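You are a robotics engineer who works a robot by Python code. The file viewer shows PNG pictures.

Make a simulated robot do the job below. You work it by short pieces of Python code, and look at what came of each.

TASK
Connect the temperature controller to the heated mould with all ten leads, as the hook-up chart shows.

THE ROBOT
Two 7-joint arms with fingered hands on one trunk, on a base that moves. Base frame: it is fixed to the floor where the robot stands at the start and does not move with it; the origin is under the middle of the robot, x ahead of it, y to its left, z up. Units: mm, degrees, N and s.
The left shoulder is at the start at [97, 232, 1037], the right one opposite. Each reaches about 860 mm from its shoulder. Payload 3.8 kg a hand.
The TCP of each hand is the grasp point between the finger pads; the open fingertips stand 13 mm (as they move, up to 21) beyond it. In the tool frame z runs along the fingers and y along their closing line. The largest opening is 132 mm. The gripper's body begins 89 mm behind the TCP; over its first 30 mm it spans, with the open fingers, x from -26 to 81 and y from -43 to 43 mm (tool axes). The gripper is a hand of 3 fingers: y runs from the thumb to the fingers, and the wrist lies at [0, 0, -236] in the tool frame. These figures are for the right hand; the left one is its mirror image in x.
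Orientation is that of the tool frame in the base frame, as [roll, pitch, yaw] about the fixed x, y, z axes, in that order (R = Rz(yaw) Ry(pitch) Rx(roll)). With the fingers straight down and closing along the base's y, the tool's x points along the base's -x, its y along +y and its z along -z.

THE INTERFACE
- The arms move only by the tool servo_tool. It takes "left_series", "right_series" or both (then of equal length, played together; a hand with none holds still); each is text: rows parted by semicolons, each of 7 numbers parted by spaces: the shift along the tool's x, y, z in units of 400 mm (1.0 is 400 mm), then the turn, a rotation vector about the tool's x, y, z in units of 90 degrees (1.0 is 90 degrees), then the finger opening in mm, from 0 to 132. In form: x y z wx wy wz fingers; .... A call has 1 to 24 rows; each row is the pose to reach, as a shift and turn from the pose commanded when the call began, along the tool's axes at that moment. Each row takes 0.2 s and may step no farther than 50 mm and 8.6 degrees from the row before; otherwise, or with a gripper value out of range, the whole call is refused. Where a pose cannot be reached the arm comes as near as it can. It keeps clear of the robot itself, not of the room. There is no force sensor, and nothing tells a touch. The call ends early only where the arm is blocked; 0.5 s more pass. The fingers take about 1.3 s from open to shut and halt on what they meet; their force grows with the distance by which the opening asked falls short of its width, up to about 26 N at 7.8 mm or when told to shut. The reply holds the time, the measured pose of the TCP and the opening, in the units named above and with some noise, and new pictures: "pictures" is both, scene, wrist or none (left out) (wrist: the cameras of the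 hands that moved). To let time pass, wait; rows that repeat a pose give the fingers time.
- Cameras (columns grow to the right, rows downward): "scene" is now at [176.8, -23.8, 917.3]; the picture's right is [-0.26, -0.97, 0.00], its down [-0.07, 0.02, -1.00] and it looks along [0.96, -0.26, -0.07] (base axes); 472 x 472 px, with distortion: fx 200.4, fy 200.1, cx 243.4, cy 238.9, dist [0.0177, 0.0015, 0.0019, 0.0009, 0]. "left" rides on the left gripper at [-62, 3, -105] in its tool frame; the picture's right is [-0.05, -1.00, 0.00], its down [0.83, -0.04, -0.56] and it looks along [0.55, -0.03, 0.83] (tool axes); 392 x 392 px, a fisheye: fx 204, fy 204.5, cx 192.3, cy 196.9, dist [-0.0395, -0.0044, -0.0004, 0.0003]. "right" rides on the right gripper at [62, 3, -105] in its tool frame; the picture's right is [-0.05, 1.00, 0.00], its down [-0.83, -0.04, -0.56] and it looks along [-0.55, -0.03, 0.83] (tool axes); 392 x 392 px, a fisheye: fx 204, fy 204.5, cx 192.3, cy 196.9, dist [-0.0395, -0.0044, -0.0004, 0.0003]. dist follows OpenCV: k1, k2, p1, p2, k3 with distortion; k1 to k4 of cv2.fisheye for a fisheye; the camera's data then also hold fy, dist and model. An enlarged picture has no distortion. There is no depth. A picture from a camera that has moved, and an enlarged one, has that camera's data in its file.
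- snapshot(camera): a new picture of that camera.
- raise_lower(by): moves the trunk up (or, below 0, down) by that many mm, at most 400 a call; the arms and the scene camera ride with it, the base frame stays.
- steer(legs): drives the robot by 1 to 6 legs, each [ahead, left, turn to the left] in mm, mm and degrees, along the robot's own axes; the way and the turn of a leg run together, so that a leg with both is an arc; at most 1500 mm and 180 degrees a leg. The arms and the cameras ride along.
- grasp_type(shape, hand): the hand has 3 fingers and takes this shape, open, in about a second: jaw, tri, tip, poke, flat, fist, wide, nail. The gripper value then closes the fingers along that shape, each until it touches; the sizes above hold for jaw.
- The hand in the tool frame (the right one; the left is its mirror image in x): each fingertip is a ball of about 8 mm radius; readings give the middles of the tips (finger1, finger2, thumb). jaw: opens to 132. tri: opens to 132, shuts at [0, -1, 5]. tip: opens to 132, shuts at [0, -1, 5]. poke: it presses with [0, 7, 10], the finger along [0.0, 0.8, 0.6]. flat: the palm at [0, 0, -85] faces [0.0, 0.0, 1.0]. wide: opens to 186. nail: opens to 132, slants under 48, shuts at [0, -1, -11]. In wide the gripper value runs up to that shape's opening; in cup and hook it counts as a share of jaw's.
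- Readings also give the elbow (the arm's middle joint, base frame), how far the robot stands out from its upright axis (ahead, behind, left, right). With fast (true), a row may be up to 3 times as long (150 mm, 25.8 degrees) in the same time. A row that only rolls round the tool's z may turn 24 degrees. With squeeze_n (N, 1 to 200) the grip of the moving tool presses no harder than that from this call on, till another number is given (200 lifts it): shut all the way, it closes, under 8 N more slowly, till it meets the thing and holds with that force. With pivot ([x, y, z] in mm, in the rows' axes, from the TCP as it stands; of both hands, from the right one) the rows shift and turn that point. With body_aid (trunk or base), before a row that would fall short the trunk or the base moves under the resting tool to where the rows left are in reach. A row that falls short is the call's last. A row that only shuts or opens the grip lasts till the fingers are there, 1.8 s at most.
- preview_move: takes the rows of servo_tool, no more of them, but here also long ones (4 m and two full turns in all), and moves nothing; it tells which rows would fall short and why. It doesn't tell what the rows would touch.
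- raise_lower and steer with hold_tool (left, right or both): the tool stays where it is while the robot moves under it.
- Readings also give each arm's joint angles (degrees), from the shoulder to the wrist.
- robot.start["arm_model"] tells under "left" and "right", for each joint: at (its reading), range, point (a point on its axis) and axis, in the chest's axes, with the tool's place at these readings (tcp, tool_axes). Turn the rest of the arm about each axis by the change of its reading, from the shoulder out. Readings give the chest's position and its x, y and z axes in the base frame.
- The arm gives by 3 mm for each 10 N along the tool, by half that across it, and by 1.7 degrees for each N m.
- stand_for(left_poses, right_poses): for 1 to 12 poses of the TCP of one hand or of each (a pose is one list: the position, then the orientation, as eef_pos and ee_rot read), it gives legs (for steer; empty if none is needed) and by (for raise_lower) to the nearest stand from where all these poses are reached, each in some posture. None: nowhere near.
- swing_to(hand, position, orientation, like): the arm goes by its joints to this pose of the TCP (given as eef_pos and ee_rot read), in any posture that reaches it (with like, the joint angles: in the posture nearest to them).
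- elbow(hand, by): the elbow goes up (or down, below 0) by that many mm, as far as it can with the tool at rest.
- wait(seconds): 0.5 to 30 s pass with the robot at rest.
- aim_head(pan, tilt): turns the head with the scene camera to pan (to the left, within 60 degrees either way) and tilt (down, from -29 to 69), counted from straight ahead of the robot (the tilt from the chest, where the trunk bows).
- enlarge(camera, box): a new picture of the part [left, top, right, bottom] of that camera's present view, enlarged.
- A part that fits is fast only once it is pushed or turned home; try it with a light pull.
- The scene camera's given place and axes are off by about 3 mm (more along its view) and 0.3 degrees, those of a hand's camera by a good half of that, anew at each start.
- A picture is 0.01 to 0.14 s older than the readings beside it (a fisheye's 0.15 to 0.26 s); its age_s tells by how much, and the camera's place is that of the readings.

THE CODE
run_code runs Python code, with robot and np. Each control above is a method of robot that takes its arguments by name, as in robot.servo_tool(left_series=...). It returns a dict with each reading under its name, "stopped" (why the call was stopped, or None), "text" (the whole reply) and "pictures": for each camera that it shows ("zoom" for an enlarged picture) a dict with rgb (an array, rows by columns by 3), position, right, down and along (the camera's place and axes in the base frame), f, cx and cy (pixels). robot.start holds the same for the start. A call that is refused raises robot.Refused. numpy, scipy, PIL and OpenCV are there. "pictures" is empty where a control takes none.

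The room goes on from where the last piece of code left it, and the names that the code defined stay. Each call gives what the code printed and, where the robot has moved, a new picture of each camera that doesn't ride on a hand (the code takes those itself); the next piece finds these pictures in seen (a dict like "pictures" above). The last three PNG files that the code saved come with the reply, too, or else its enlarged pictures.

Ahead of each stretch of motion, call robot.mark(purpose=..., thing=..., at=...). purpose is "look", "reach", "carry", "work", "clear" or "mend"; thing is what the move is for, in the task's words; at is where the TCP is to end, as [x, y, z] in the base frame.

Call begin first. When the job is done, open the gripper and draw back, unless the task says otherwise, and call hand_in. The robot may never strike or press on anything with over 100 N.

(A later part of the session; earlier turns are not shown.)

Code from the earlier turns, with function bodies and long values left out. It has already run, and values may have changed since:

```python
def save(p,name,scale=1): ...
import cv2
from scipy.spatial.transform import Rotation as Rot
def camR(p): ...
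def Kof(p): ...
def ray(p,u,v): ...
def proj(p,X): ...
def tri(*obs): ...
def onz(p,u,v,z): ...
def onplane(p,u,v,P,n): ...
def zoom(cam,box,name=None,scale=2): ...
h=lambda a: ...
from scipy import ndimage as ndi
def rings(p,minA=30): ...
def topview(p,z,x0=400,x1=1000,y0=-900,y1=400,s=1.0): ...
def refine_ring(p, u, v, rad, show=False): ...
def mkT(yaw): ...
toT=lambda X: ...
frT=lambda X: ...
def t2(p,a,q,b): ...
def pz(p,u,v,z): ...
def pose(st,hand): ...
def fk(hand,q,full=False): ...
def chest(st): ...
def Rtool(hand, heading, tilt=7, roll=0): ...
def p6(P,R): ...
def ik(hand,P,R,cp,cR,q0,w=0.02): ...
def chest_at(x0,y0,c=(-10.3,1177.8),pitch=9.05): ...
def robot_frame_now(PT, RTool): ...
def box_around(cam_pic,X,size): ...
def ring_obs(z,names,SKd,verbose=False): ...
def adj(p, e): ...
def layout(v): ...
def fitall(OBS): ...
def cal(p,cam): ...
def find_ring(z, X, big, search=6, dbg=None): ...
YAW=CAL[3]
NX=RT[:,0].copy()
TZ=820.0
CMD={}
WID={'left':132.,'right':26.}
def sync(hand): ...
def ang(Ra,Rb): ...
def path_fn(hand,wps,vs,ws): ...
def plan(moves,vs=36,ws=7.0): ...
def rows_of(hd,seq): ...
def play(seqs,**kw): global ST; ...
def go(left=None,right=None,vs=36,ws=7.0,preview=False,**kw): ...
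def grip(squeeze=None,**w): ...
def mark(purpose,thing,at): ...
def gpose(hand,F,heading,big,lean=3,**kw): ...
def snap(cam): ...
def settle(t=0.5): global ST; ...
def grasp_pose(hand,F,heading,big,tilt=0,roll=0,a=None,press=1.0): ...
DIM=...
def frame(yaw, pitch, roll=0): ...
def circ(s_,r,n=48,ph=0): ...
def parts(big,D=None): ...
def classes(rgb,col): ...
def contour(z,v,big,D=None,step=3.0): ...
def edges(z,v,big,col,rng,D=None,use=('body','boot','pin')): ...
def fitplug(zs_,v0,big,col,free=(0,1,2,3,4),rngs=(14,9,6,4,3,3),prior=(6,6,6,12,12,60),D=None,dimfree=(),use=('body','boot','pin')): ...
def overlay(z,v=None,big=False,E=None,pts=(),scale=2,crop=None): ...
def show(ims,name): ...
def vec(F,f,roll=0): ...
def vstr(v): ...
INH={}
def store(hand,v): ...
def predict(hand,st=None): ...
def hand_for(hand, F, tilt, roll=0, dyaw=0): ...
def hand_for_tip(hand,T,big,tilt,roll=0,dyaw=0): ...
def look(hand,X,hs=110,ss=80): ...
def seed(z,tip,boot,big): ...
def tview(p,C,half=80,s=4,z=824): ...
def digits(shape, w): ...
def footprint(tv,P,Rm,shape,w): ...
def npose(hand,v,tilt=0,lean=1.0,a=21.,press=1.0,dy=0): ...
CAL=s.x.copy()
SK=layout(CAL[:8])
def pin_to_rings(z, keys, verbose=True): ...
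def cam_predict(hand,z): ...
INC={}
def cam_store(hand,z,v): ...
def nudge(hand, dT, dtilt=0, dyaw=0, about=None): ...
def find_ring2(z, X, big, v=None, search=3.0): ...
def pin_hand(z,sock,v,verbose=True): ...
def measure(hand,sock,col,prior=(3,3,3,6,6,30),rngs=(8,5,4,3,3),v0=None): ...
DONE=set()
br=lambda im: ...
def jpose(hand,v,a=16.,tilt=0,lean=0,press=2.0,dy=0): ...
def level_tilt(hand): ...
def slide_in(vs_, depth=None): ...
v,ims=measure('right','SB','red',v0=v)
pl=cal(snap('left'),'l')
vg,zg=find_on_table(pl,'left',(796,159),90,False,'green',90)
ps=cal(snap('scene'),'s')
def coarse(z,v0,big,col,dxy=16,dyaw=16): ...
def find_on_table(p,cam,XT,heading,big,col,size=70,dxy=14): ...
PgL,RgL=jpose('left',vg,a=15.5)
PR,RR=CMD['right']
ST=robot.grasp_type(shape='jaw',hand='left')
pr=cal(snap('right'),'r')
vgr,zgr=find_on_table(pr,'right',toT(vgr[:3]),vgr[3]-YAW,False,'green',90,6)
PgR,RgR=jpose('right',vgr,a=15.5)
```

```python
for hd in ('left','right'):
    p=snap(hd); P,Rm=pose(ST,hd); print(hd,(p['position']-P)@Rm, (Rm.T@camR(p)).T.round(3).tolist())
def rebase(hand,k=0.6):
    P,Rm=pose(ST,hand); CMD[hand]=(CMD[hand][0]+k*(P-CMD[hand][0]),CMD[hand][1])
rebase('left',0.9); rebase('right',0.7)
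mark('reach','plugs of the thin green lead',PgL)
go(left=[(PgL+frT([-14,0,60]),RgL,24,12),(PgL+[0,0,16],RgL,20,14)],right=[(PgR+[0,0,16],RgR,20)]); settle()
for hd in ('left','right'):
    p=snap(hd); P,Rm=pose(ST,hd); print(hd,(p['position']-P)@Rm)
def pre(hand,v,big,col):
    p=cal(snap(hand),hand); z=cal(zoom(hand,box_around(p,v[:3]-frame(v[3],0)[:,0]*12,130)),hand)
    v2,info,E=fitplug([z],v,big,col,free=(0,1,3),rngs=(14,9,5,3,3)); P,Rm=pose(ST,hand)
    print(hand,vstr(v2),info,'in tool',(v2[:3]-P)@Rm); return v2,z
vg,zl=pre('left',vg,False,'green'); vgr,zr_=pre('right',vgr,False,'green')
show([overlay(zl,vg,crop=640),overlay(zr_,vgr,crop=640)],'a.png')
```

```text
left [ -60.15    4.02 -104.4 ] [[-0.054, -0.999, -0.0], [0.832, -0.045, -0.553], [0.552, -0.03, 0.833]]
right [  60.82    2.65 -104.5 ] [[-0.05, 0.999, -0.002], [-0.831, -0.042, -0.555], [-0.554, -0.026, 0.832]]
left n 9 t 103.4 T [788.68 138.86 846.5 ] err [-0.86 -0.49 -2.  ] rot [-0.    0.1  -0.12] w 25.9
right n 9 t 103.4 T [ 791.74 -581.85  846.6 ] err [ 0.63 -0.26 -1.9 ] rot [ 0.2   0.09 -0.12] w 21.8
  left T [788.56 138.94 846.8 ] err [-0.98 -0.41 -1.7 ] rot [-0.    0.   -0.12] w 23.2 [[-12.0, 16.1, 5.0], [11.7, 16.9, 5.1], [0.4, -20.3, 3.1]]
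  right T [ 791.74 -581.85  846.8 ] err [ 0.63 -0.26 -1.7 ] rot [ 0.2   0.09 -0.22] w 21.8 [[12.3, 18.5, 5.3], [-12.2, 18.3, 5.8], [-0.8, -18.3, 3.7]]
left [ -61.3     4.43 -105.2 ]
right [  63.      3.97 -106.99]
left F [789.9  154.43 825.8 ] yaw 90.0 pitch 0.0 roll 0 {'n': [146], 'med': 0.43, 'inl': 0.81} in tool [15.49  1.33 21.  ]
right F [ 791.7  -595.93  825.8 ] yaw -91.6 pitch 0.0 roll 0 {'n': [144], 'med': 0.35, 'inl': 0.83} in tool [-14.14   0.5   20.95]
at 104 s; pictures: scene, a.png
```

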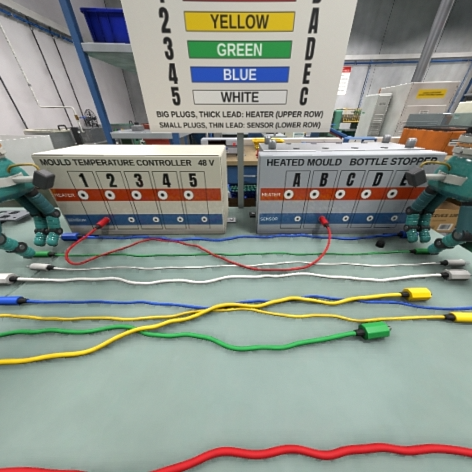

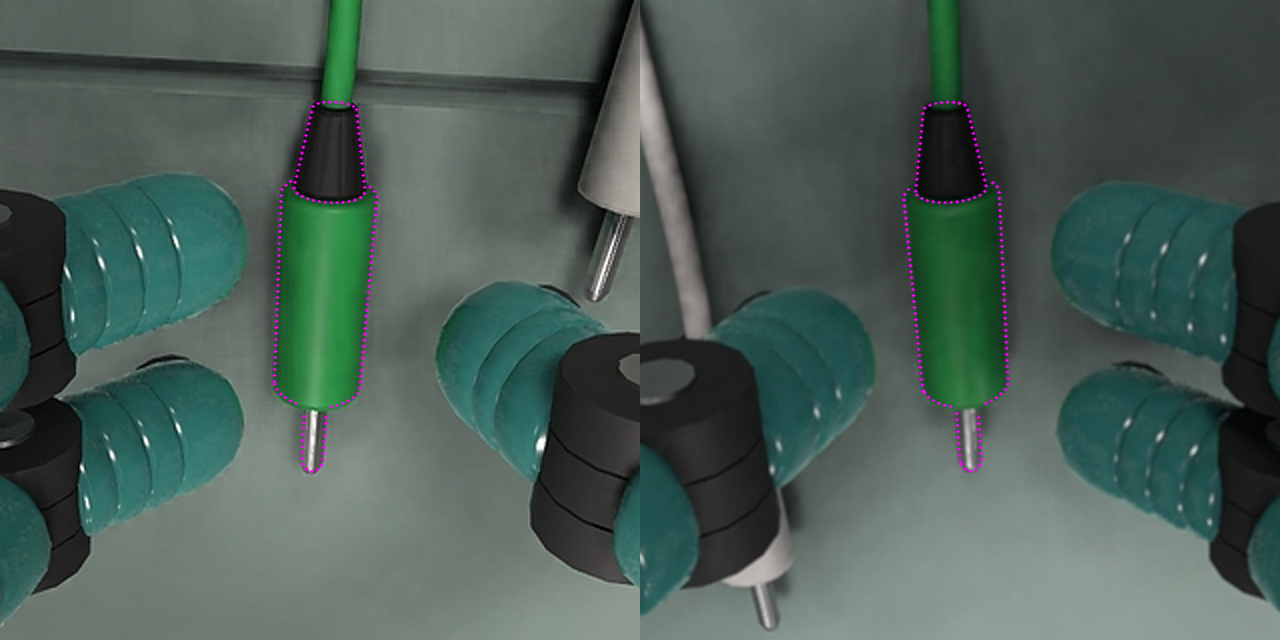

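```python
CAMOFF={'left':np.array([-62,3,-105.]),'right':np.array([62,3,-105.])}
def in_tool(hand,z,v):
    # plug pose in the tool frame by way of the hand camera alone
    e=CAL[14:20] if hand=='right' else CAL[20:26]; Rm=pose(ST,hand)[1]
    T=z['position']-camR(z)@e[:3]-Rm@CAMOFF[hand]; INH[hand]=((v[:3]-T)@Rm,Rm.T@frame(*v[3:6]))
    f=INH[hand][1][:,0]; print(hand,'in hand F',INH[hand][0],'yaw %.1f nose-down %.1f'%(np.degrees(np.arcsin(f[1])),np.degrees(np.arcsin(f[2]))))
def held(hand,big,col,v0=None,prior=(3,3,1.5,6,4,40)):
    p=cal(snap(hand),hand); vp=cam_predict(hand,p) if v0 is None else v0
    z=cal(zoom(hand,box_around(p,vp[:3]-frame(*vp[3:6])[:,0]*12,130)),hand)
    v,info,E=fitplug([z],vp,big,col,prior=prior,rngs=(14,9,5,3,3)); cam_store(hand,z,v); in_tool(hand,z,v); print('   ',info); return v,overlay(z,v,big,crop=600)
go(left=[(*nudge('left',[0.8,-0.6,-15]),20,8)],right=[(*nudge('right',[0.6,0.4,-15]),20,8)])
grip(squeeze=4,left=0,right=0); settle()
vl,i1=held('left',False,'green',vg,prior=(3,3,0.3,6,0.5,40)); vr,i2=held('right',False,'green',vgr,prior=(3,3,0.3,6,0.5,40))
mark('carry','plugs of the thin green lead',SK['S3']-NX*35)
go(left=[(*nudge('left',[0,0,22]),0,8)],right=[(*nudge('right',[0,0,22]),0,8)]); settle()
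vl,i3=held('left',False,'green'); vr,i4=held('right',False,'green')
show([i1,i2],'a.png'); show([i3,i4],'b.png')
```

```text
left n 2 t 104.7 T [790.12 139.32 834.4 ] err [-0.22  0.58  0.9 ] rot [-0.    0.   -0.12] w 19.7
right n 2 t 104.7 T [ 791.49 -581.59  835.4 ] err [-0.22 -0.4   1.9 ] rot [ 0.2  -0.01 -0.22] w 21.8
left n 1 t 105.8 T [789.84 139.17 834.1 ] err [-0.5   0.42  0.6 ] rot [-0.    0.2   0.18] w 8.9
right n 1 t 105.8 T [ 791.34 -581.31  835.3 ] err [-0.37 -0.12  1.8 ] rot [ 0.2   0.09 -0.22] w 9.9
  left T [790.06 139.11 834.5 ] err [-0.29  0.36  1.  ] rot [-0.    0.1   0.18] w 6.6 [[-11.9, 11.8, 4.4], [11.8, 12.3, 4.5], [0.1, -12.9, 3.7]]
  right T [ 791.14 -581.35  835.1 ] err [-0.57 -0.16  1.6 ] rot [ 0.2   0.09 -0.22] w 9.9 [[11.8, 12.1, 5.4], [-11.7, 12.4, 5.3], [0.2, -13.2, 4.8]]
left in hand F [13.48  0.46  5.75] yaw 0.6 nose-down 0.0
    {'n': [98], 'med': 0.23, 'inl': 0.79}
right in hand F [-14.82   0.27   7.1 ] yaw 0.3 nose-down -0.2
    {'n': [101], 'med': 0.29, 'inl': 0.81}
left n 3 t 107.4 T [790.05 140.83 854.2 ] err [-0.29  2.09 -1.3 ] rot [ 0.   -0.   -0.02] w 5.8
right n 3 t 107.4 T [ 790.38 -581.08  855.6 ] err [-1.33  0.11  0.1 ] rot [ 0.2  -0.01 -0.22] w 9.5
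  left T [790.12 140.44 854.3 ] err [-0.22  1.69 -1.2 ] rot [ 0.   -0.   -0.02] w 5.8 [[-12.0, 12.2, 6.2], [11.8, 12.3, 4.5], [-0.2, -12.6, 3.9]]
  right T [ 790.3  -581.19  855.9 ] err [-1.41 -0.    0.4 ] rot [ 0.2  -0.01 -0.22] w 9.5 [[11.8, 12.1, 5.4], [-11.7, 12.4, 5.3], [0.2, -13.2, 4.8]]
left in hand F [13.07  0.01  5.77] yaw -0.0 nose-down -0.6
    {'n': [111], 'med': 0.21, 'inl': 0.93}
right in hand F [-14.37   0.37   7.57] yaw 0.4 nose-down -0.2
    {'n': [114], 'med': 0.17, 'inl': 0.94}
at 108 s; pictures: scene, a.png, b.png
```

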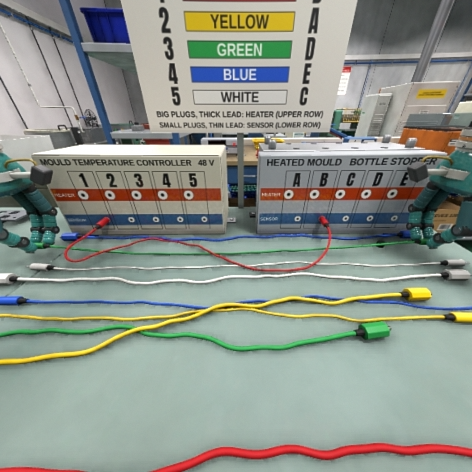

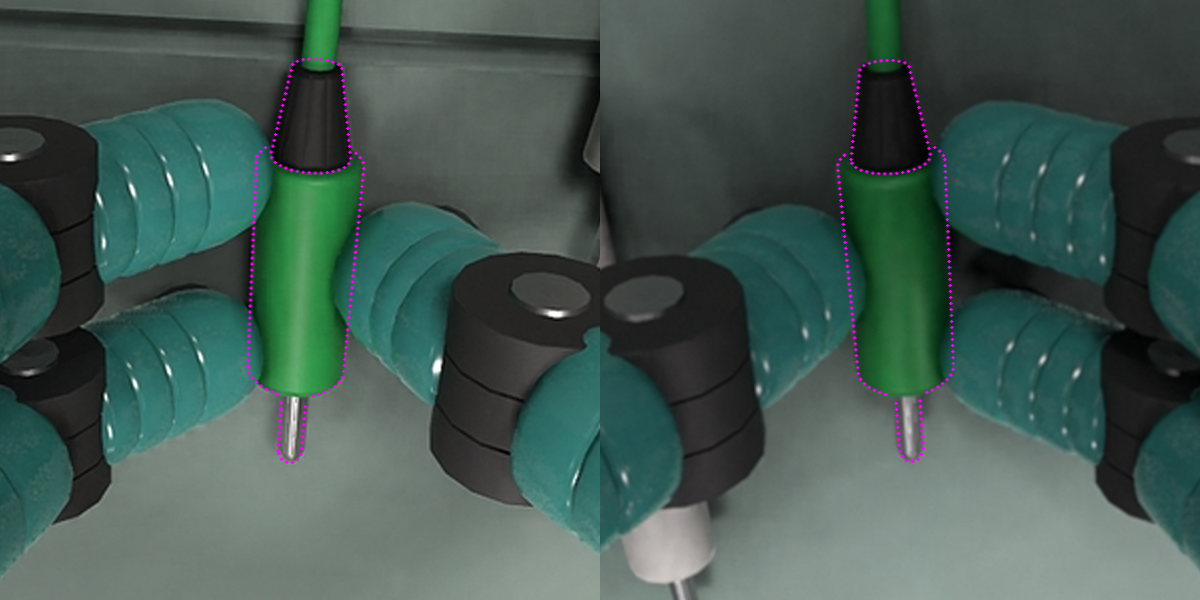

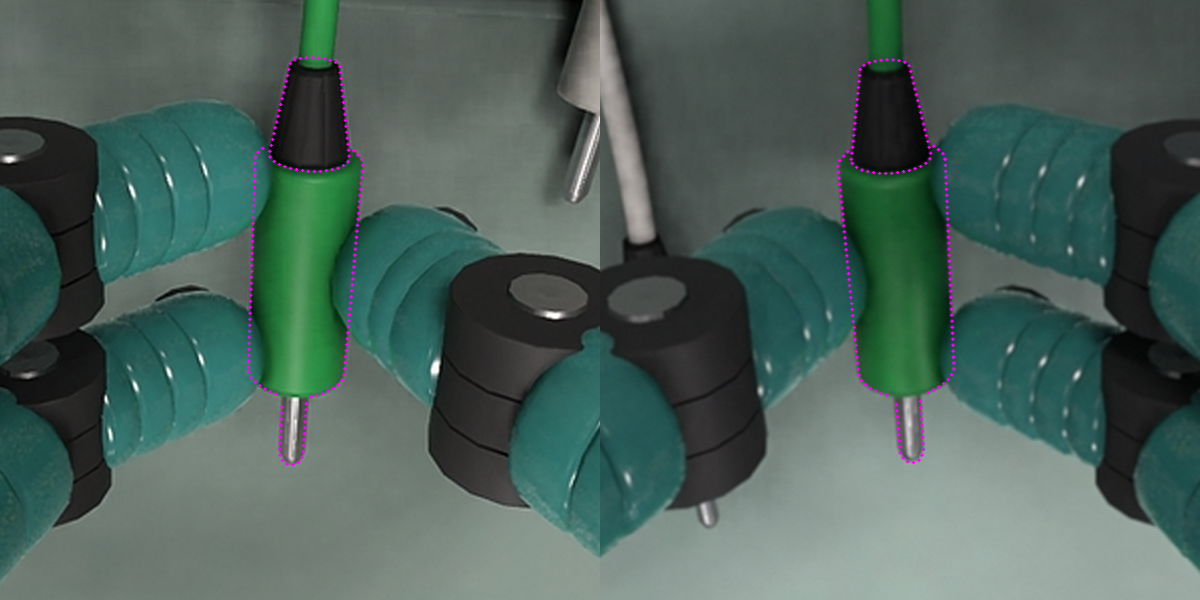

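```python
def fixdepth(hand,zt):
    Ft,Rt=INH[hand]; c=CAMOFF[hand]; k=(zt-c[2])/(Ft[2]-c[2]); INH[hand]=(c+(Ft-c)*k,Rt); INC[hand]=(INC[hand][0]*k,INC[hand][1])
fixdepth('left',8.7); fixdepth('right',8.7)
PpL,RpL=hand_for_tip('left',SK['S3']-NX*6,False,2.5); PpR,RpR=hand_for_tip('right',SK['SD']-NX*6,False,2.5)
mark('carry','plugs of the thin green lead',PpL)
go(left=[(frT([782,112,895]),Rtool('left',YAW+72),0),(frT([780,15,905]),Rtool('left',YAW+30,1),0),(PpL+frT([-22,4,10]),mkT(4)@RpL,0),(PpL,RpL,0,14)],
   right=[(frT([785,-565,880]),Rtool('right',YAW-72),0),(frT([788,-530,882]),Rtool('right',YAW-30,1),0),(PpR+frT([-20,-2,5]),mkT(-4)@RpR,0),(PpR,RpR,0,14)]); settle()
vl,i1=measure('left','S3','green'); vr,i2=measure('right','SD','green'); show(i1,'a.png'); show(i2,'b.png')
```

```text
left n 17 t 111.7 T [831.   -49.82 866.3 ] err [ 1.1   0.89 -1.14] rot [-0.1  -0.3  -0.19] w 5.9
right n 17 t 111.7 T [ 829.27 -511.32  868.4 ] err [-0.65  1.84  0.88] rot [ 0.3  -0.1  -0.27] w 9.5
  left T [830.55 -50.11 866.7 ] err [ 0.64  0.6  -0.74] rot [-0.    0.   -0.19] w 5.9 [[-11.6, 11.2, 5.0], [11.8, 12.3, 4.5], [0.5, -11.8, 4.6]]
  right T [ 828.02 -513.99  868.6 ] err [-1.89 -0.83  1.08] rot [ 0.3  -0.1  -0.27] w 9.5 [[11.8, 12.1, 5.4], [-11.7, 12.4, 5.3], [0.2, -13.2, 4.8]]
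   ring S3 [ 0.11 -3.19] 1.0
left S3 face [-20.     0.32  -1.48] tip [-6.35  0.14 -0.32] yaw -0.8 pitch 4.9 roll -0 {'n': [86, 33], 'med': 0.39, 'inl': 0.88} cam [  0.37   0.94 136.92]
   ring SD [-0.51  0.46] 0.94
right SD face [-19.82  -0.38   0.62] tip [-6.14 -0.53  1.31] yaw -0.6 pitch 2.9 roll 0 {'n': [80, 35], 'med': 0.33, 'inl': 0.91} cam [  0.08   1.82 135.39]
at 112 s; pictures: scene, a.png, b.png
```

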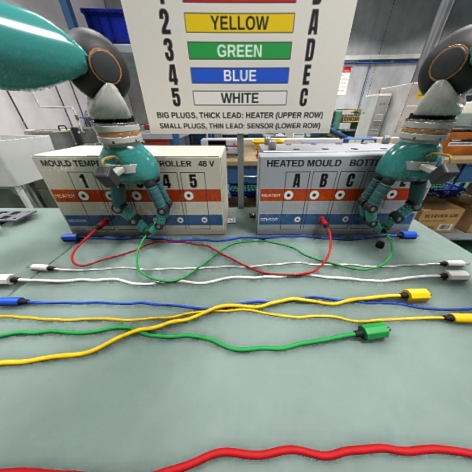

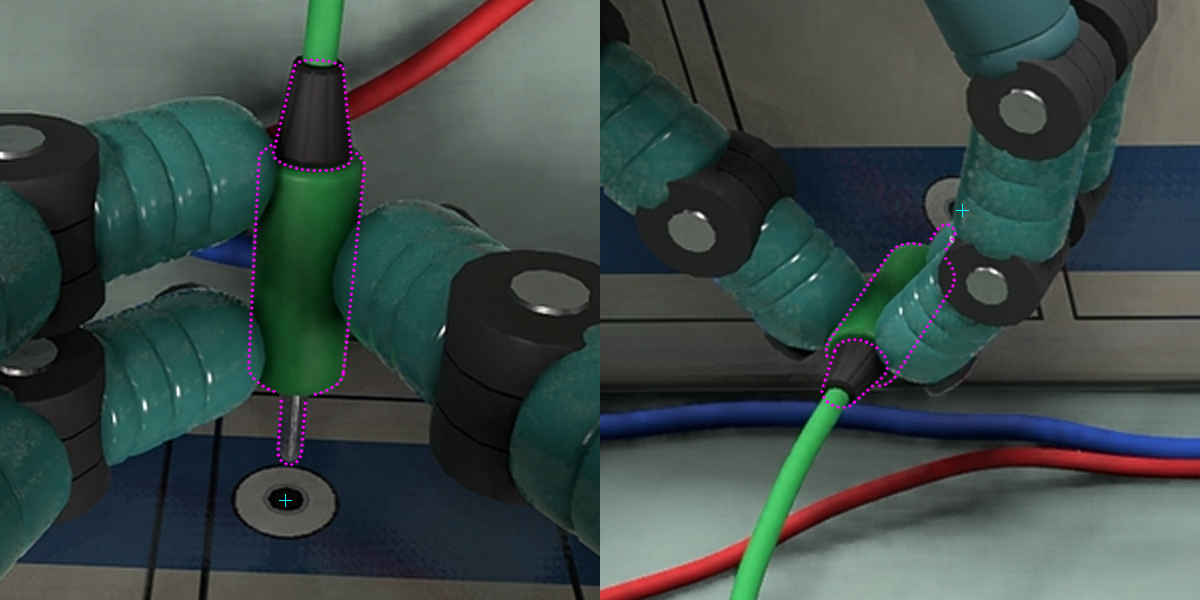

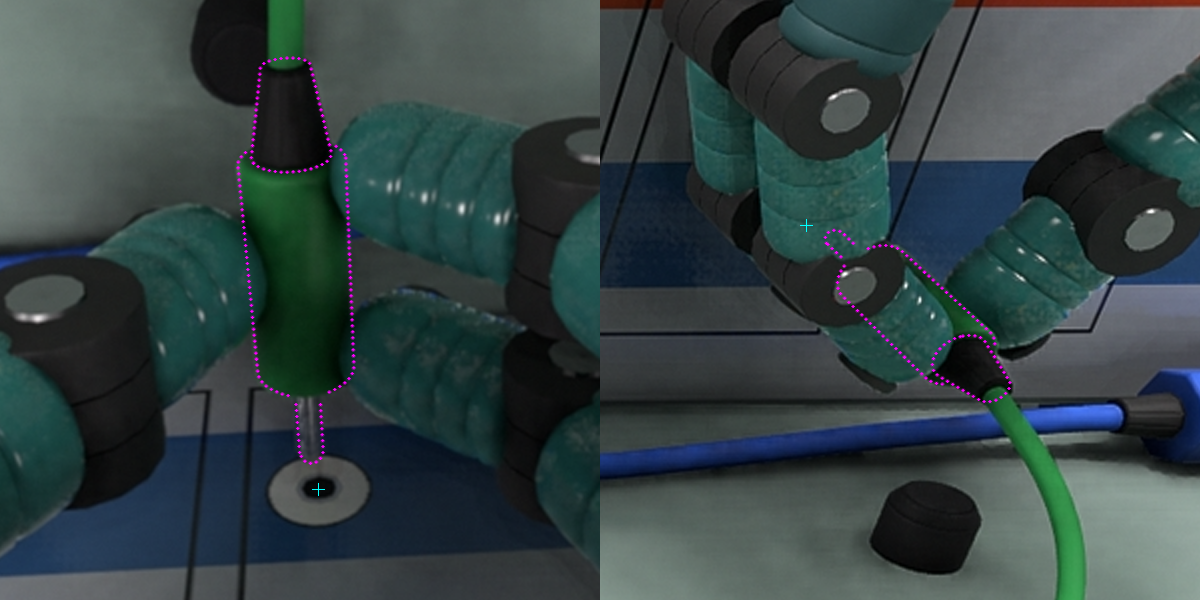

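```python
mark('work','plugs of the thin green lead into sensor sockets 3 and D',CMD['left'][0]+NX*13)
slide_in({'left':('S3',vl),'right':('SD',vr)},depth=-6.5); settle()
vl,i1=measure('left','S3','green'); vr,i2=measure('right','SD','green'); show([i1[0],i2[0]],'a.png')
```

```text
left n 4 t 113.6 T [843.  -51.  869.1] err [-0.4  -0.06  0.76] rot [-0.1   0.1   0.11] w 5.8
right n 4 t 113.6 T [ 842.92 -510.38  868.1 ] err [-0.31  2.33  1.54] rot [ 0.3  -0.1  -0.27] w 7.5
  left T [843.  -51.  869.1] err [-0.4  -0.06  0.76] rot [-0.1   0.1   0.11] w 5.8 [[-11.6, 11.2, 5.0], [11.8, 12.3, 4.5], [0.1, -12.1, 4.1]]
  right T [ 842.82 -510.39  867.8 ] err [-0.41  2.31  1.24] rot [ 0.3  -0.1  -0.27] w 7.2 [[12.2, 9.0, 4.9], [-12.5, 9.6, 4.7], [0.0, -9.7, 2.7]]
   ring S3 [ 0.82 -1.35] 0.57
left S3 face [-9.38  0.43 -0.78] tip [4.24 0.33 0.7 ] yaw -0.4 pitch 6.2 roll -0 {'n': [90, 34], 'med': 0.45, 'inl': 0.95} cam [  0.57  -1.54 135.97]
   ring SD [-0.79  0.37] 0.66
right SD face [-12.5    0.76  -0.98] tip [ 1.17  0.08 -1.57] yaw -2.9 pitch -2.4 roll 0 {'n': [69, 5], 'med': 0.38, 'inl': 0.82} cam [ -0.67  -3.19 133.93]
at 114 s; pictures: scene, a.png
```

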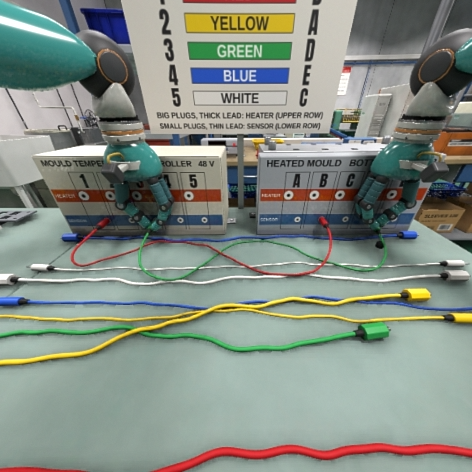

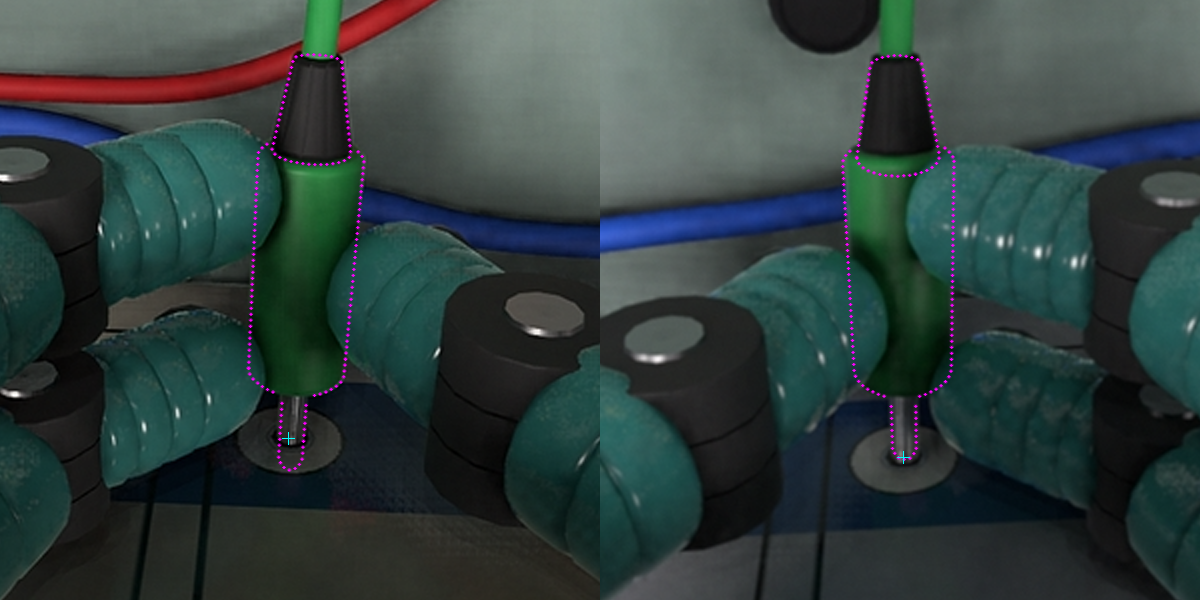

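```python
ps=cal(snap('scene'),'s')
za=cal(zoom('scene',box_around(ps,vl[:3]-NX*14,50)),'s'); zb=cal(zoom('scene',box_around(ps,vr[:3]-NX*14,50)),'s')
show([br(overlay(za,vl,scale=1.6)),br(overlay(zb,vr,scale=1.6))],'a.png')
```

```text
at 114 s; pictures: a.png
```

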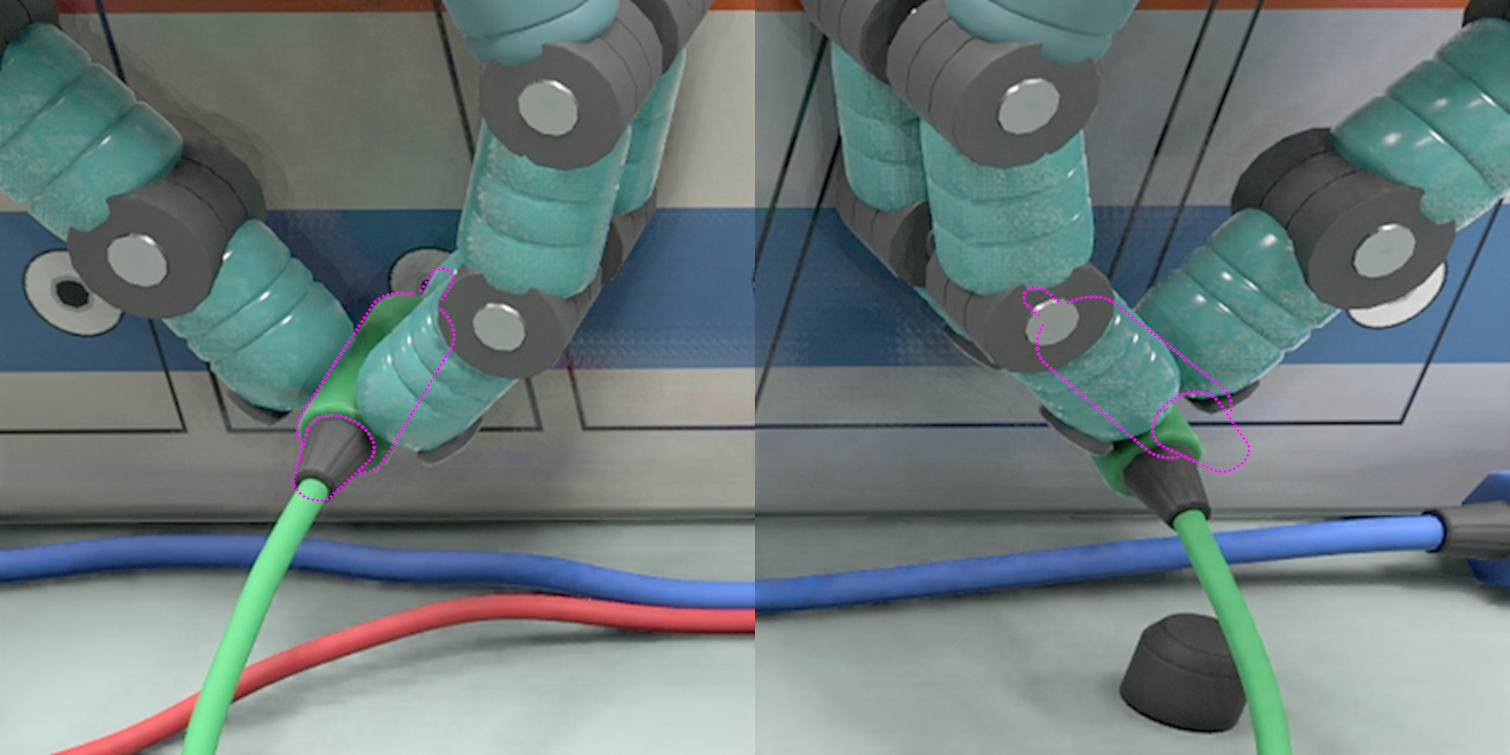

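```python
TRUE={}
def measure(hand,sock,col,prior=(3,3,3,6,6,30),rngs=(8,5,4,3,3),v0=None,loose=False):
    big=sock[0]=='H'; ph=cal(snap(hand),hand); vp=cam_predict(hand,ph) if v0 is None else np.array(v0)
    X=vp[:3]-frame(*vp[3:6])[:,0]*9
    zh=cal(zoom(hand,box_around(ph,X,130)),hand); ps=cal(snap('scene'),'s'); zs_=cal(zoom('scene',box_around(ps,X+[0,0,(0 if big else 12)],80)),'s')
    v1,_,_=fitplug([zh],vp,big,col,prior=(3,3,0.7,5,1,30),rngs=(rngs[0]+8,rngs[0],4),use=('body','boot'))
    zh,sh=pin_hand(zh,sock,v1); v1[:3]+=sh
    zs_,_=pin_to_rings(zs_,[k for k in SK if k not in DONE and k!=sock],verbose=False)
    v,info,E=fitplug([zh,zs_],v1,big,col,prior=prior,rngs=((12,) if loose else ())+tuple(rngs),use=('body','boot')); cam_store(hand,zh,v)
    f=frame(*v[3:6])[:,0]; tip=v[:3]+f*DIM[big]['pl']
    print(hand,sock,'face',toT(v[:3]-SK[sock]),'tip',toT(tip-SK[sock]),'yaw %.1f pitch %.1f roll %.0f'%(v[3]-YAW,v[4],v[5]),info)
    in_tool(hand,zh,v); Rm=pose(ST,hand)[1]; TRUE[hand]=(v[:3]-Rm@INH[hand][0],Rm)
    return v,[overlay(zh,v,big,pts=[SK[sock]],crop=600),overlay(zs_,v,big,pts=[SK[sock]],crop=600)]
v0=np.r_[SK['SD']+frT([-11,0.3,-2.4]),YAW-1,13,0]
vr,i2=measure('right','SD','green',v0=v0,loose=True); show([br(i) for i in i2],'a.png')
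vl,i1=measure('left','S3','green',v0=vl)
```

```text
ring SD [-0.85  0.42] 0.62
right SD face [-10.33   0.42  -2.42] tip [ 3.07 -0.24  0.37] yaw -2.8 pitch 11.8 roll 0 {'n': [83, 43], 'med': 0.33, 'inl': 0.96}
right in hand F [-11.83  -0.22  10.73] yaw -2.0 nose-down -9.2
   ring S3 [ 0.72 -1.37] 0.53
left S3 face [-9.43  0.41 -0.75] tip [4.2  0.34 0.68] yaw -0.3 pitch 6.0 roll -0 {'n': [87, 37], 'med': 0.42, 'inl': 0.98}
left in hand F [12.74  0.    8.01] yaw 0.4 nose-down -3.6
at 114 s; pictures: a.png
```

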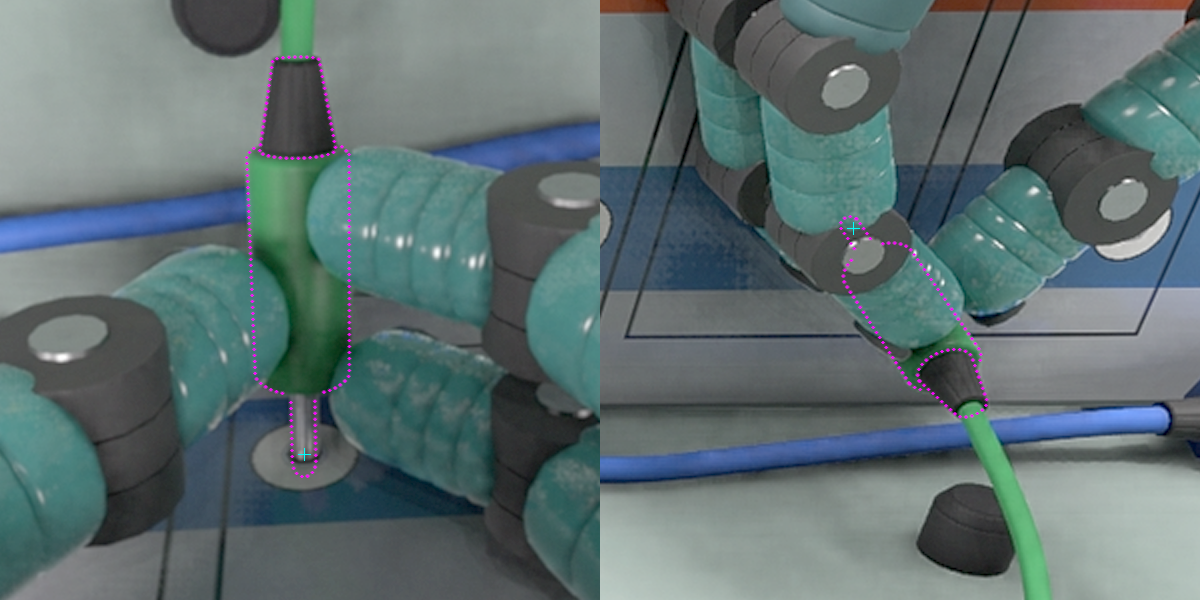

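```python
def regrip_pose(hand,v,a=22.5,nd=4.0,zt=4.6):
    Rn=Rtool(hand,v[3],v[4]+nd); sg=1 if hand=='left' else -1
    Pn=v[:3]-Rn@np.array([sg*a,-1.0,zt+a*np.sin(np.radians(nd))])
    Pt,Rt=TRUE[hand]; Pc,Rc=CMD[hand]
    return Pc+(Pn-Pt),Rn@Rt.T@Rc
def interp(A,B,s_): return A[0]+(B[0]-A[0])*s_,Rot.from_rotvec(Rot.from_matrix(B[1]@A[1].T).as_rotvec()*s_).as_matrix()@A[1]
def regrip(vs_,w=18,squeeze=6,**kw):
    seqs={}
    for hd,v in vs_.items():
        B=regrip_pose(hd,v,**kw); A=CMD[hd]; print(hd,'shift',toT(B[0]-A[0]),'turn',round(ang(A[1],B[1]),1))
        seqs[hd]=[(*A,w),(*interp(A,B,0.5),w),(*B,w),(*B,w),(*B,0)]
    return play(seqs,squeeze_n=squeeze)
mark('mend','plugs of the thin green lead, gripped anew',CMD['right'][0]+frT([-10,0,-9]))
regrip({'left':vl,'right':vr}); settle()
vl,i1=measure('left','S3','green',v0=vl,loose=True); vr,i2=measure('right','SD','green',v0=vr,loose=True); show([br(i) for i in i1],'a.png'); show([br(i) for i in i2],'b.png')
```

```text
left shift [-10.17  -0.89  -5.3 ] turn 7.6
right shift [-10.95   1.84 -10.36] turn 13.3
left n 5 t 117.2 T [833.9  -51.23 861.1 ] err [ 0.67  0.6  -1.94] rot [-0.11  0.19 -0.26] w 6.3
right n 5 t 117.2 T [ 831.75 -510.47  856.7 ] err [-0.53  0.4   0.5 ] rot [ 0.07  0.06 -0.37] w 6.0
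  left T [833.9  -51.23 861.  ] err [ 0.67  0.6  -2.04] rot [-0.11  0.19 -0.16] w 5.8 [[-11.8, 10.3, 6.5], [11.8, 12.3, 4.5], [0.1, -12.1, 4.1]]
  right T [ 831.75 -510.47  856.7 ] err [-0.53  0.4   0.5 ] rot [ 0.07  0.06 -0.37] w 6.0 [[12.0, 10.2, 5.2], [-12.0, 13.6, 5.2], [-0.7, -10.9, 4.7]]
   ring S3 [-0.01  0.18] 0.72
left S3 face [-9.79 -0.54 -0.31] tip [3.84 0.09 0.94] yaw 2.7 pitch 5.2 roll -0 {'n': [78, 28], 'med': 0.3, 'inl': 0.9}
left in hand F [19.64 -0.41  4.23] yaw -3.2 nose-down 4.7
   ring SD [-2.08  0.08] 0.75
right SD face [-11.03   1.47  -1.17] tip [2.45 0.06 0.88] yaw -6.0 pitch 8.6 roll 0 {'n': [71, 28], 'med': 0.25, 'inl': 0.94}
right in hand F [-22.35   1.03   4.39] yaw -3.0 nose-down 7.0
at 118 s; pictures: scene, a.png, b.png
```

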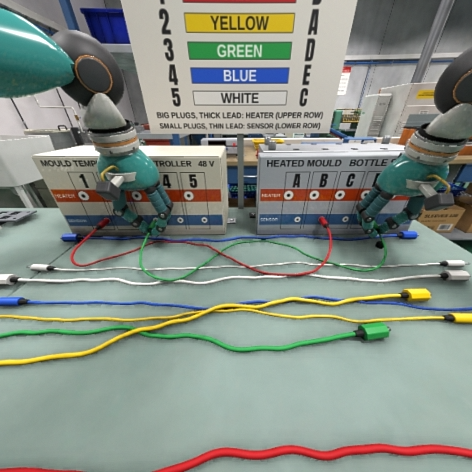

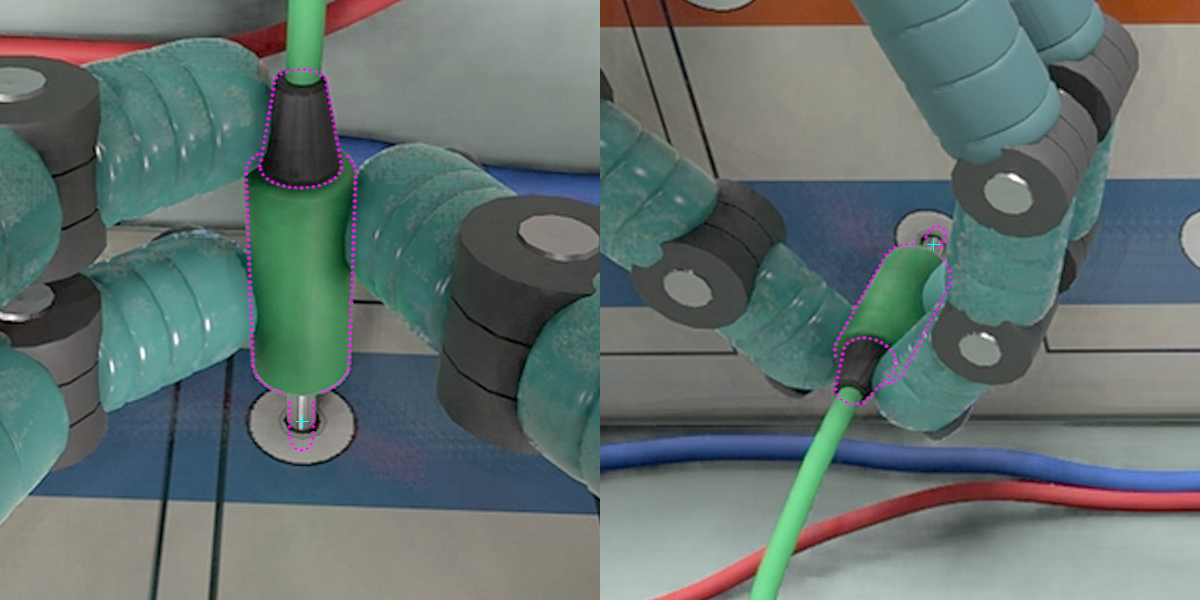

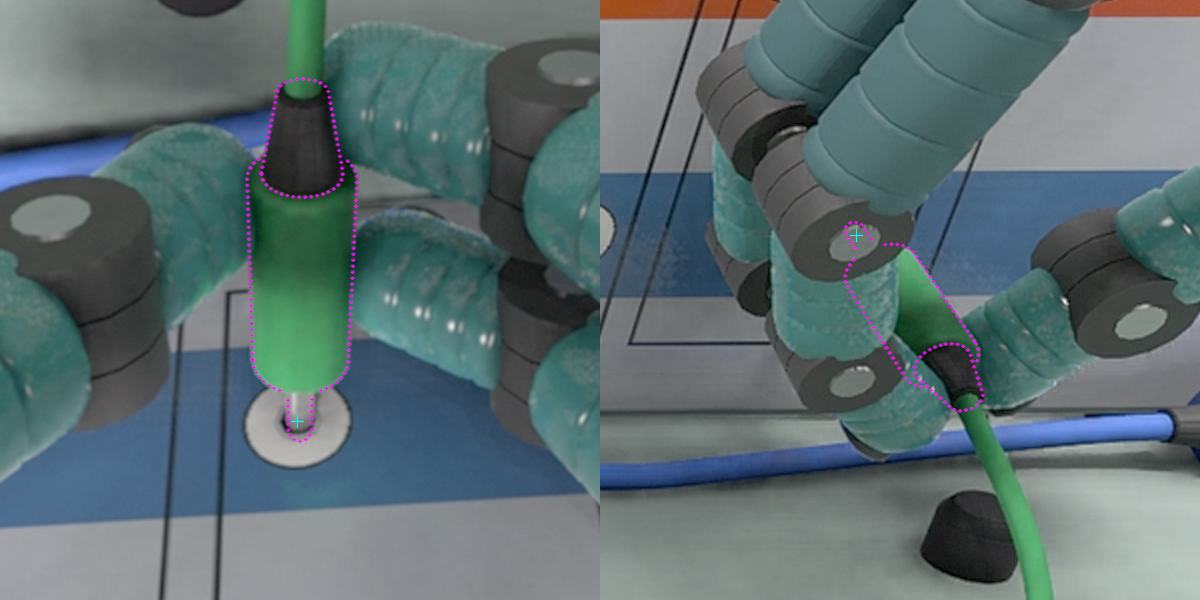

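```python
ZB=0.4
def aligned(hand,sock,v,face_x,pitch=0.3):
    # commanded hand pose that puts the plug on the socket's axis with its face at face_x
    Pt,Rt=TRUE[hand]; Pc,Rc=CMD[hand]; Rp=frame(v[3],v[4]); Q=frame(YAW,pitch)@Rp.T
    Fn=SK[sock]+NX*face_x+[0,0,ZB]; Pn=Fn+Q@(Pt-v[:3])
    return Pc+(Pn-Pt),Q@Rc
mark('work','plugs of the thin green lead into sensor sockets 3 and D',CMD['left'][0]+NX*10)
go(left=[(*aligned('left','S3',vl,-9.5),0,4),(*aligned('left','S3',vl,-5.5),0,3)],right=[(*aligned('right','SD',vr,-10.5),0,4),(*aligned('right','SD',vr,-5.5),0,3)],ws=5); settle()
vl,i1=measure('left','S3','green'); vr,i2=measure('right','SD','green'); show([br(i1[0]),br(i2[0])],'a.png')
```

```text
left n 4 t 119.0 T [837.19 -50.32 865.  ] err [-0.49  0.04 -0.47] rot [-0.04  0.27 -0.03] w 6.7
right n 4 t 119.0 T [ 835.52 -514.97  861.4 ] err [-2.38 -0.25  0.35] rot [ 0.16  0.09 -0.16] w 5.6
  left T [837.29 -50.31 865.  ] err [-0.39  0.05 -0.47] rot [-0.04  0.27 -0.03] w 6.9 [[-12.3, 11.1, 5.1], [11.8, 12.3, 4.5], [0.1, -12.1, 4.1]]
  right T [ 835.42 -514.99  861.4 ] err [-2.48 -0.27  0.35] rot [ 0.06  0.09 -0.17] w 5.6 [[12.0, 10.2, 5.2], [-12.0, 13.6, 5.2], [-0.7, -10.9, 4.7]]
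   ring S3 [0.41 0.53] 0.53
left S3 face [-7.78 -0.11  0.81] tip [ 5.92 -0.03  0.78] yaw 0.3 pitch -0.1 roll -0 {'n': [73, 24], 'med': 0.31, 'inl': 0.95}
left in hand F [19.7  -0.6   4.87] yaw -3.4 nose-down 5.0
   ring SD [-1.57  1.39] 0.55
right SD face [-6.17  0.2   0.02] tip [7.53 0.3  0.04] yaw 0.4 pitch 0.1 roll 0 {'n': [73, 19], 'med': 0.37, 'inl': 0.83}
right in hand F [-21.98   0.89   4.22] yaw -2.8 nose-down 7.2
at 120 s; pictures: scene, a.png
```

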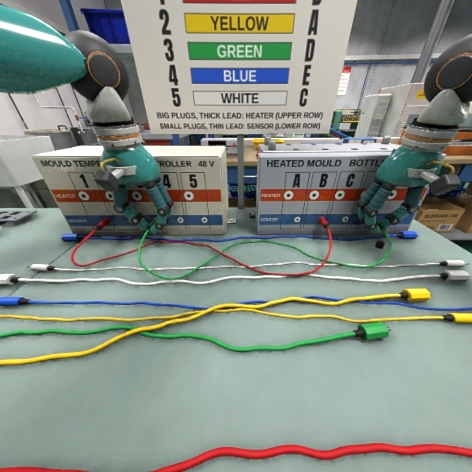

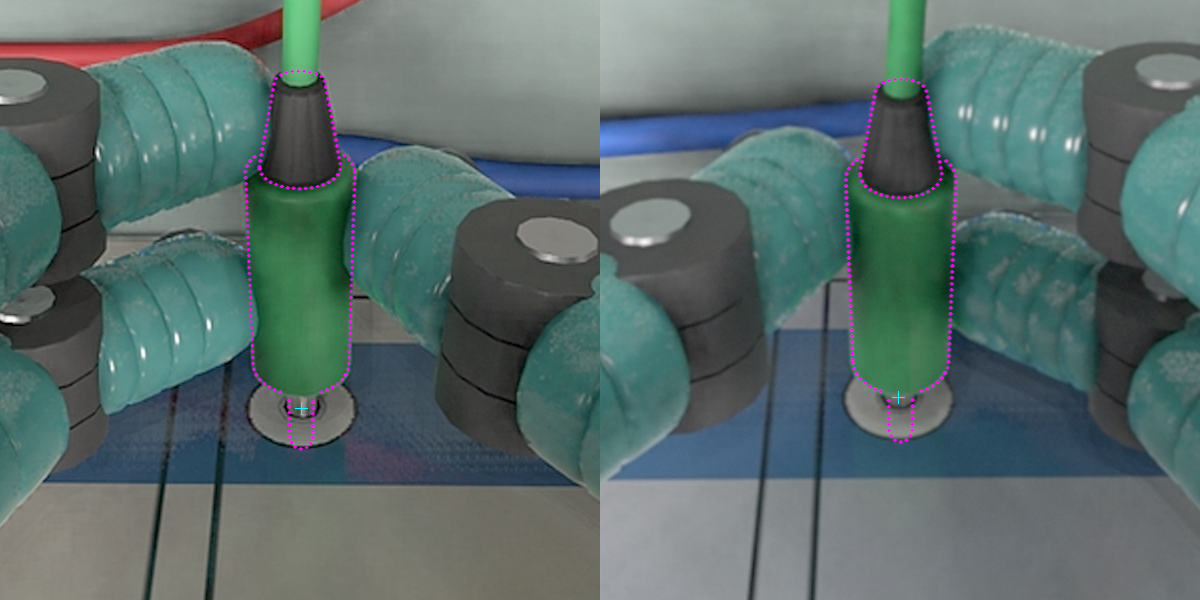

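```python
go(left=[(*nudge('left',[5.5+7.0,0,0]),0,2.5)],right=[(*nudge('right',[5.5+7.0,0,0.3]),0,2.5)],squeeze_n=200); settle()
vl,i1=measure('left','S3','green'); vr,i2=measure('right','SD','green'); show([br(i1[0]),br(i2[0])],'a.png')
```

```text
left n 6 t 121.2 T [844.93 -49.84 864.5 ] err [-5.25  0.52 -0.97] rot [-0.03  0.47 -0.03] w 6.9
right n 6 t 121.2 T [ 839.46 -514.86  859.4 ] err [-10.94  -0.15  -1.95] rot [-0.09  0.88  0.02] w 5.7
  left T [845.24 -49.88 864.5 ] err [-4.94  0.48 -0.97] rot [-0.03  0.47 -0.03] w 6.9 [[-12.4, 10.4, 5.3], [12.0, 10.7, 4.6], [0.6, -11.5, 3.1]]
  right T [ 839.71 -515.12  859.  ] err [-10.69  -0.41  -2.35] rot [-0.19  0.87  0.  ] w 5.5 [[11.8, 7.3, 4.1], [-11.5, 12.2, 5.3], [0.2, -6.5, 1.9]]
   ring S3 [ 0.08 -1.82] 0.08
left S3 face [0.93 0.17 0.64] tip [14.61  0.5   0.03] yaw 1.4 pitch -2.6 roll 0 {'n': [50, 23], 'med': 0.21, 'inl': 0.99}
left in hand F [19.31 -0.91  5.04] yaw -4.4 nose-down 7.2
   ring SD [-0.48  2.22] 0.27
right SD face [-5.6   0.42  1.15] tip [8.05 0.07 0.01] yaw -1.5 pitch -4.8 roll -0 {'n': [59, 15], 'med': 0.33, 'inl': 0.82}
right in hand F [-19.91   2.58   0.7 ] yaw -4.8 nose-down 11.2
at 122 s; pictures: scene, a.png
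```

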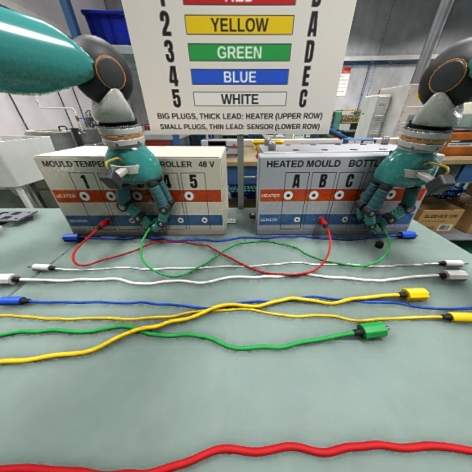

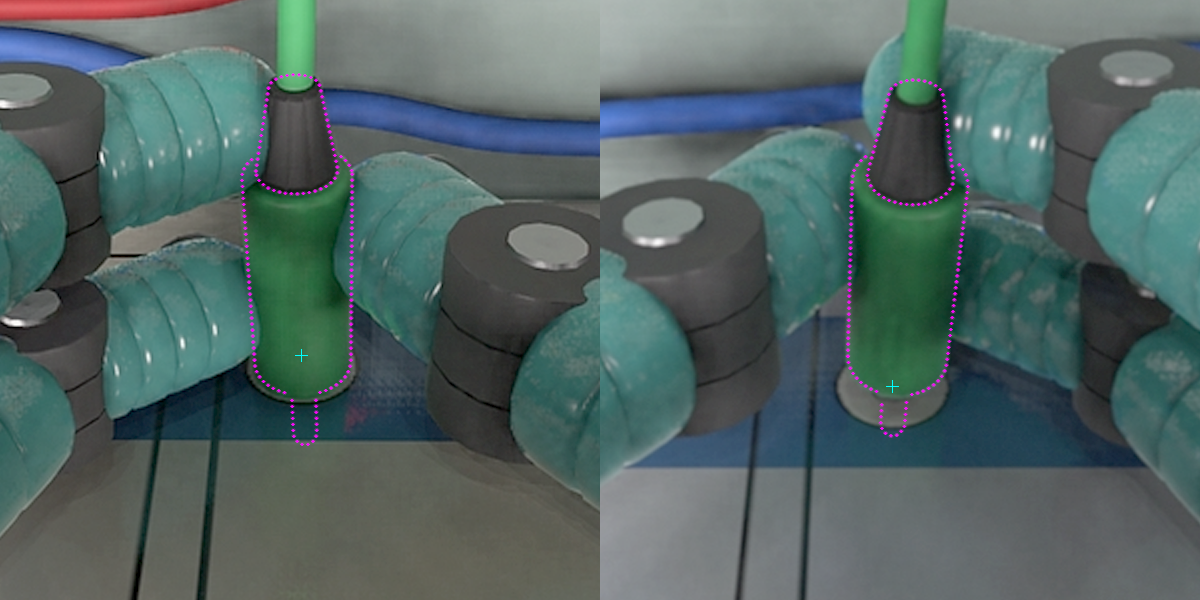

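```python
mark('work','left plug of the thin green lead, light pull',CMD['left'][0]-NX*8)
go(left=[(*nudge('left',[-8.0,0,0]),0,3)],right=[(*nudge('right',[-11,0,1.0]),0,3)],squeeze_n=3)
mark('mend','right plug of the thin green lead, gripped anew',CMD['right'][0])
grip(right=17); settle()
vl,i1=measure('left','S3','green',v0=vl); vr,i2=measure('right','SD','green',v0=vr,loose=True); show([br(i1[0]),br(i2[0]),br(i2[1])],'a.png')
```

```text
left n 4 t 122.9 T [843.91 -49.82 864.7 ] err [ 1.73  0.54 -0.77] rot [ 0.04 -0.13  0.18] w 6.6
right n 4 t 122.9 T [ 839.02 -516.37  861.7 ] err [-0.38 -1.65 -0.65] rot [ 0.06  0.09 -0.27] w 4.4
right n 1 t 124.0 T [ 839.66 -515.95  863.6 ] err [ 0.26 -1.23  1.25] rot [ 0.08 -0.21 -0.27] w 18.5
  left T [843.59 -49.77 864.6 ] err [ 1.42  0.59 -0.87] rot [ 0.04 -0.13  0.18] w 5.6 [[-11.9, 10.9, 4.7], [12.4, 13.2, 5.9], [-0.4, -12.5, 4.0]]
  right T [ 839.23 -515.82  863.1 ] err [-0.17 -1.11  0.75] rot [ 0.07 -0.11 -0.27] w 18.4 [[12.1, 16.3, 5.3], [-11.9, 16.2, 5.3], [-0.4, -17.0, 3.7]]
   ring S3 [-0.51 -1.38] 0.13
left S3 face [1.25 0.55 0.43] tip [14.94  0.47  0.62] yaw -0.3 pitch 0.8 roll 0 {'n': [66, 25], 'med': 0.27, 'inl': 0.96}
left in hand F [20.87  0.08  5.45] yaw -2.5 nose-down 4.5
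   ring SD [-0.87  0.43] 0.39
right SD face [-5.26  0.14  0.59] tip [8.44 0.15 0.49] yaw 0.1 pitch -0.4 roll -0 {'n': [129, 36], 'med': 0.33, 'inl': 0.95}
right in hand F [-19.29   2.28   4.12] yaw -3.0 nose-down 7.9
at 125 s; pictures: scene, a.png
```

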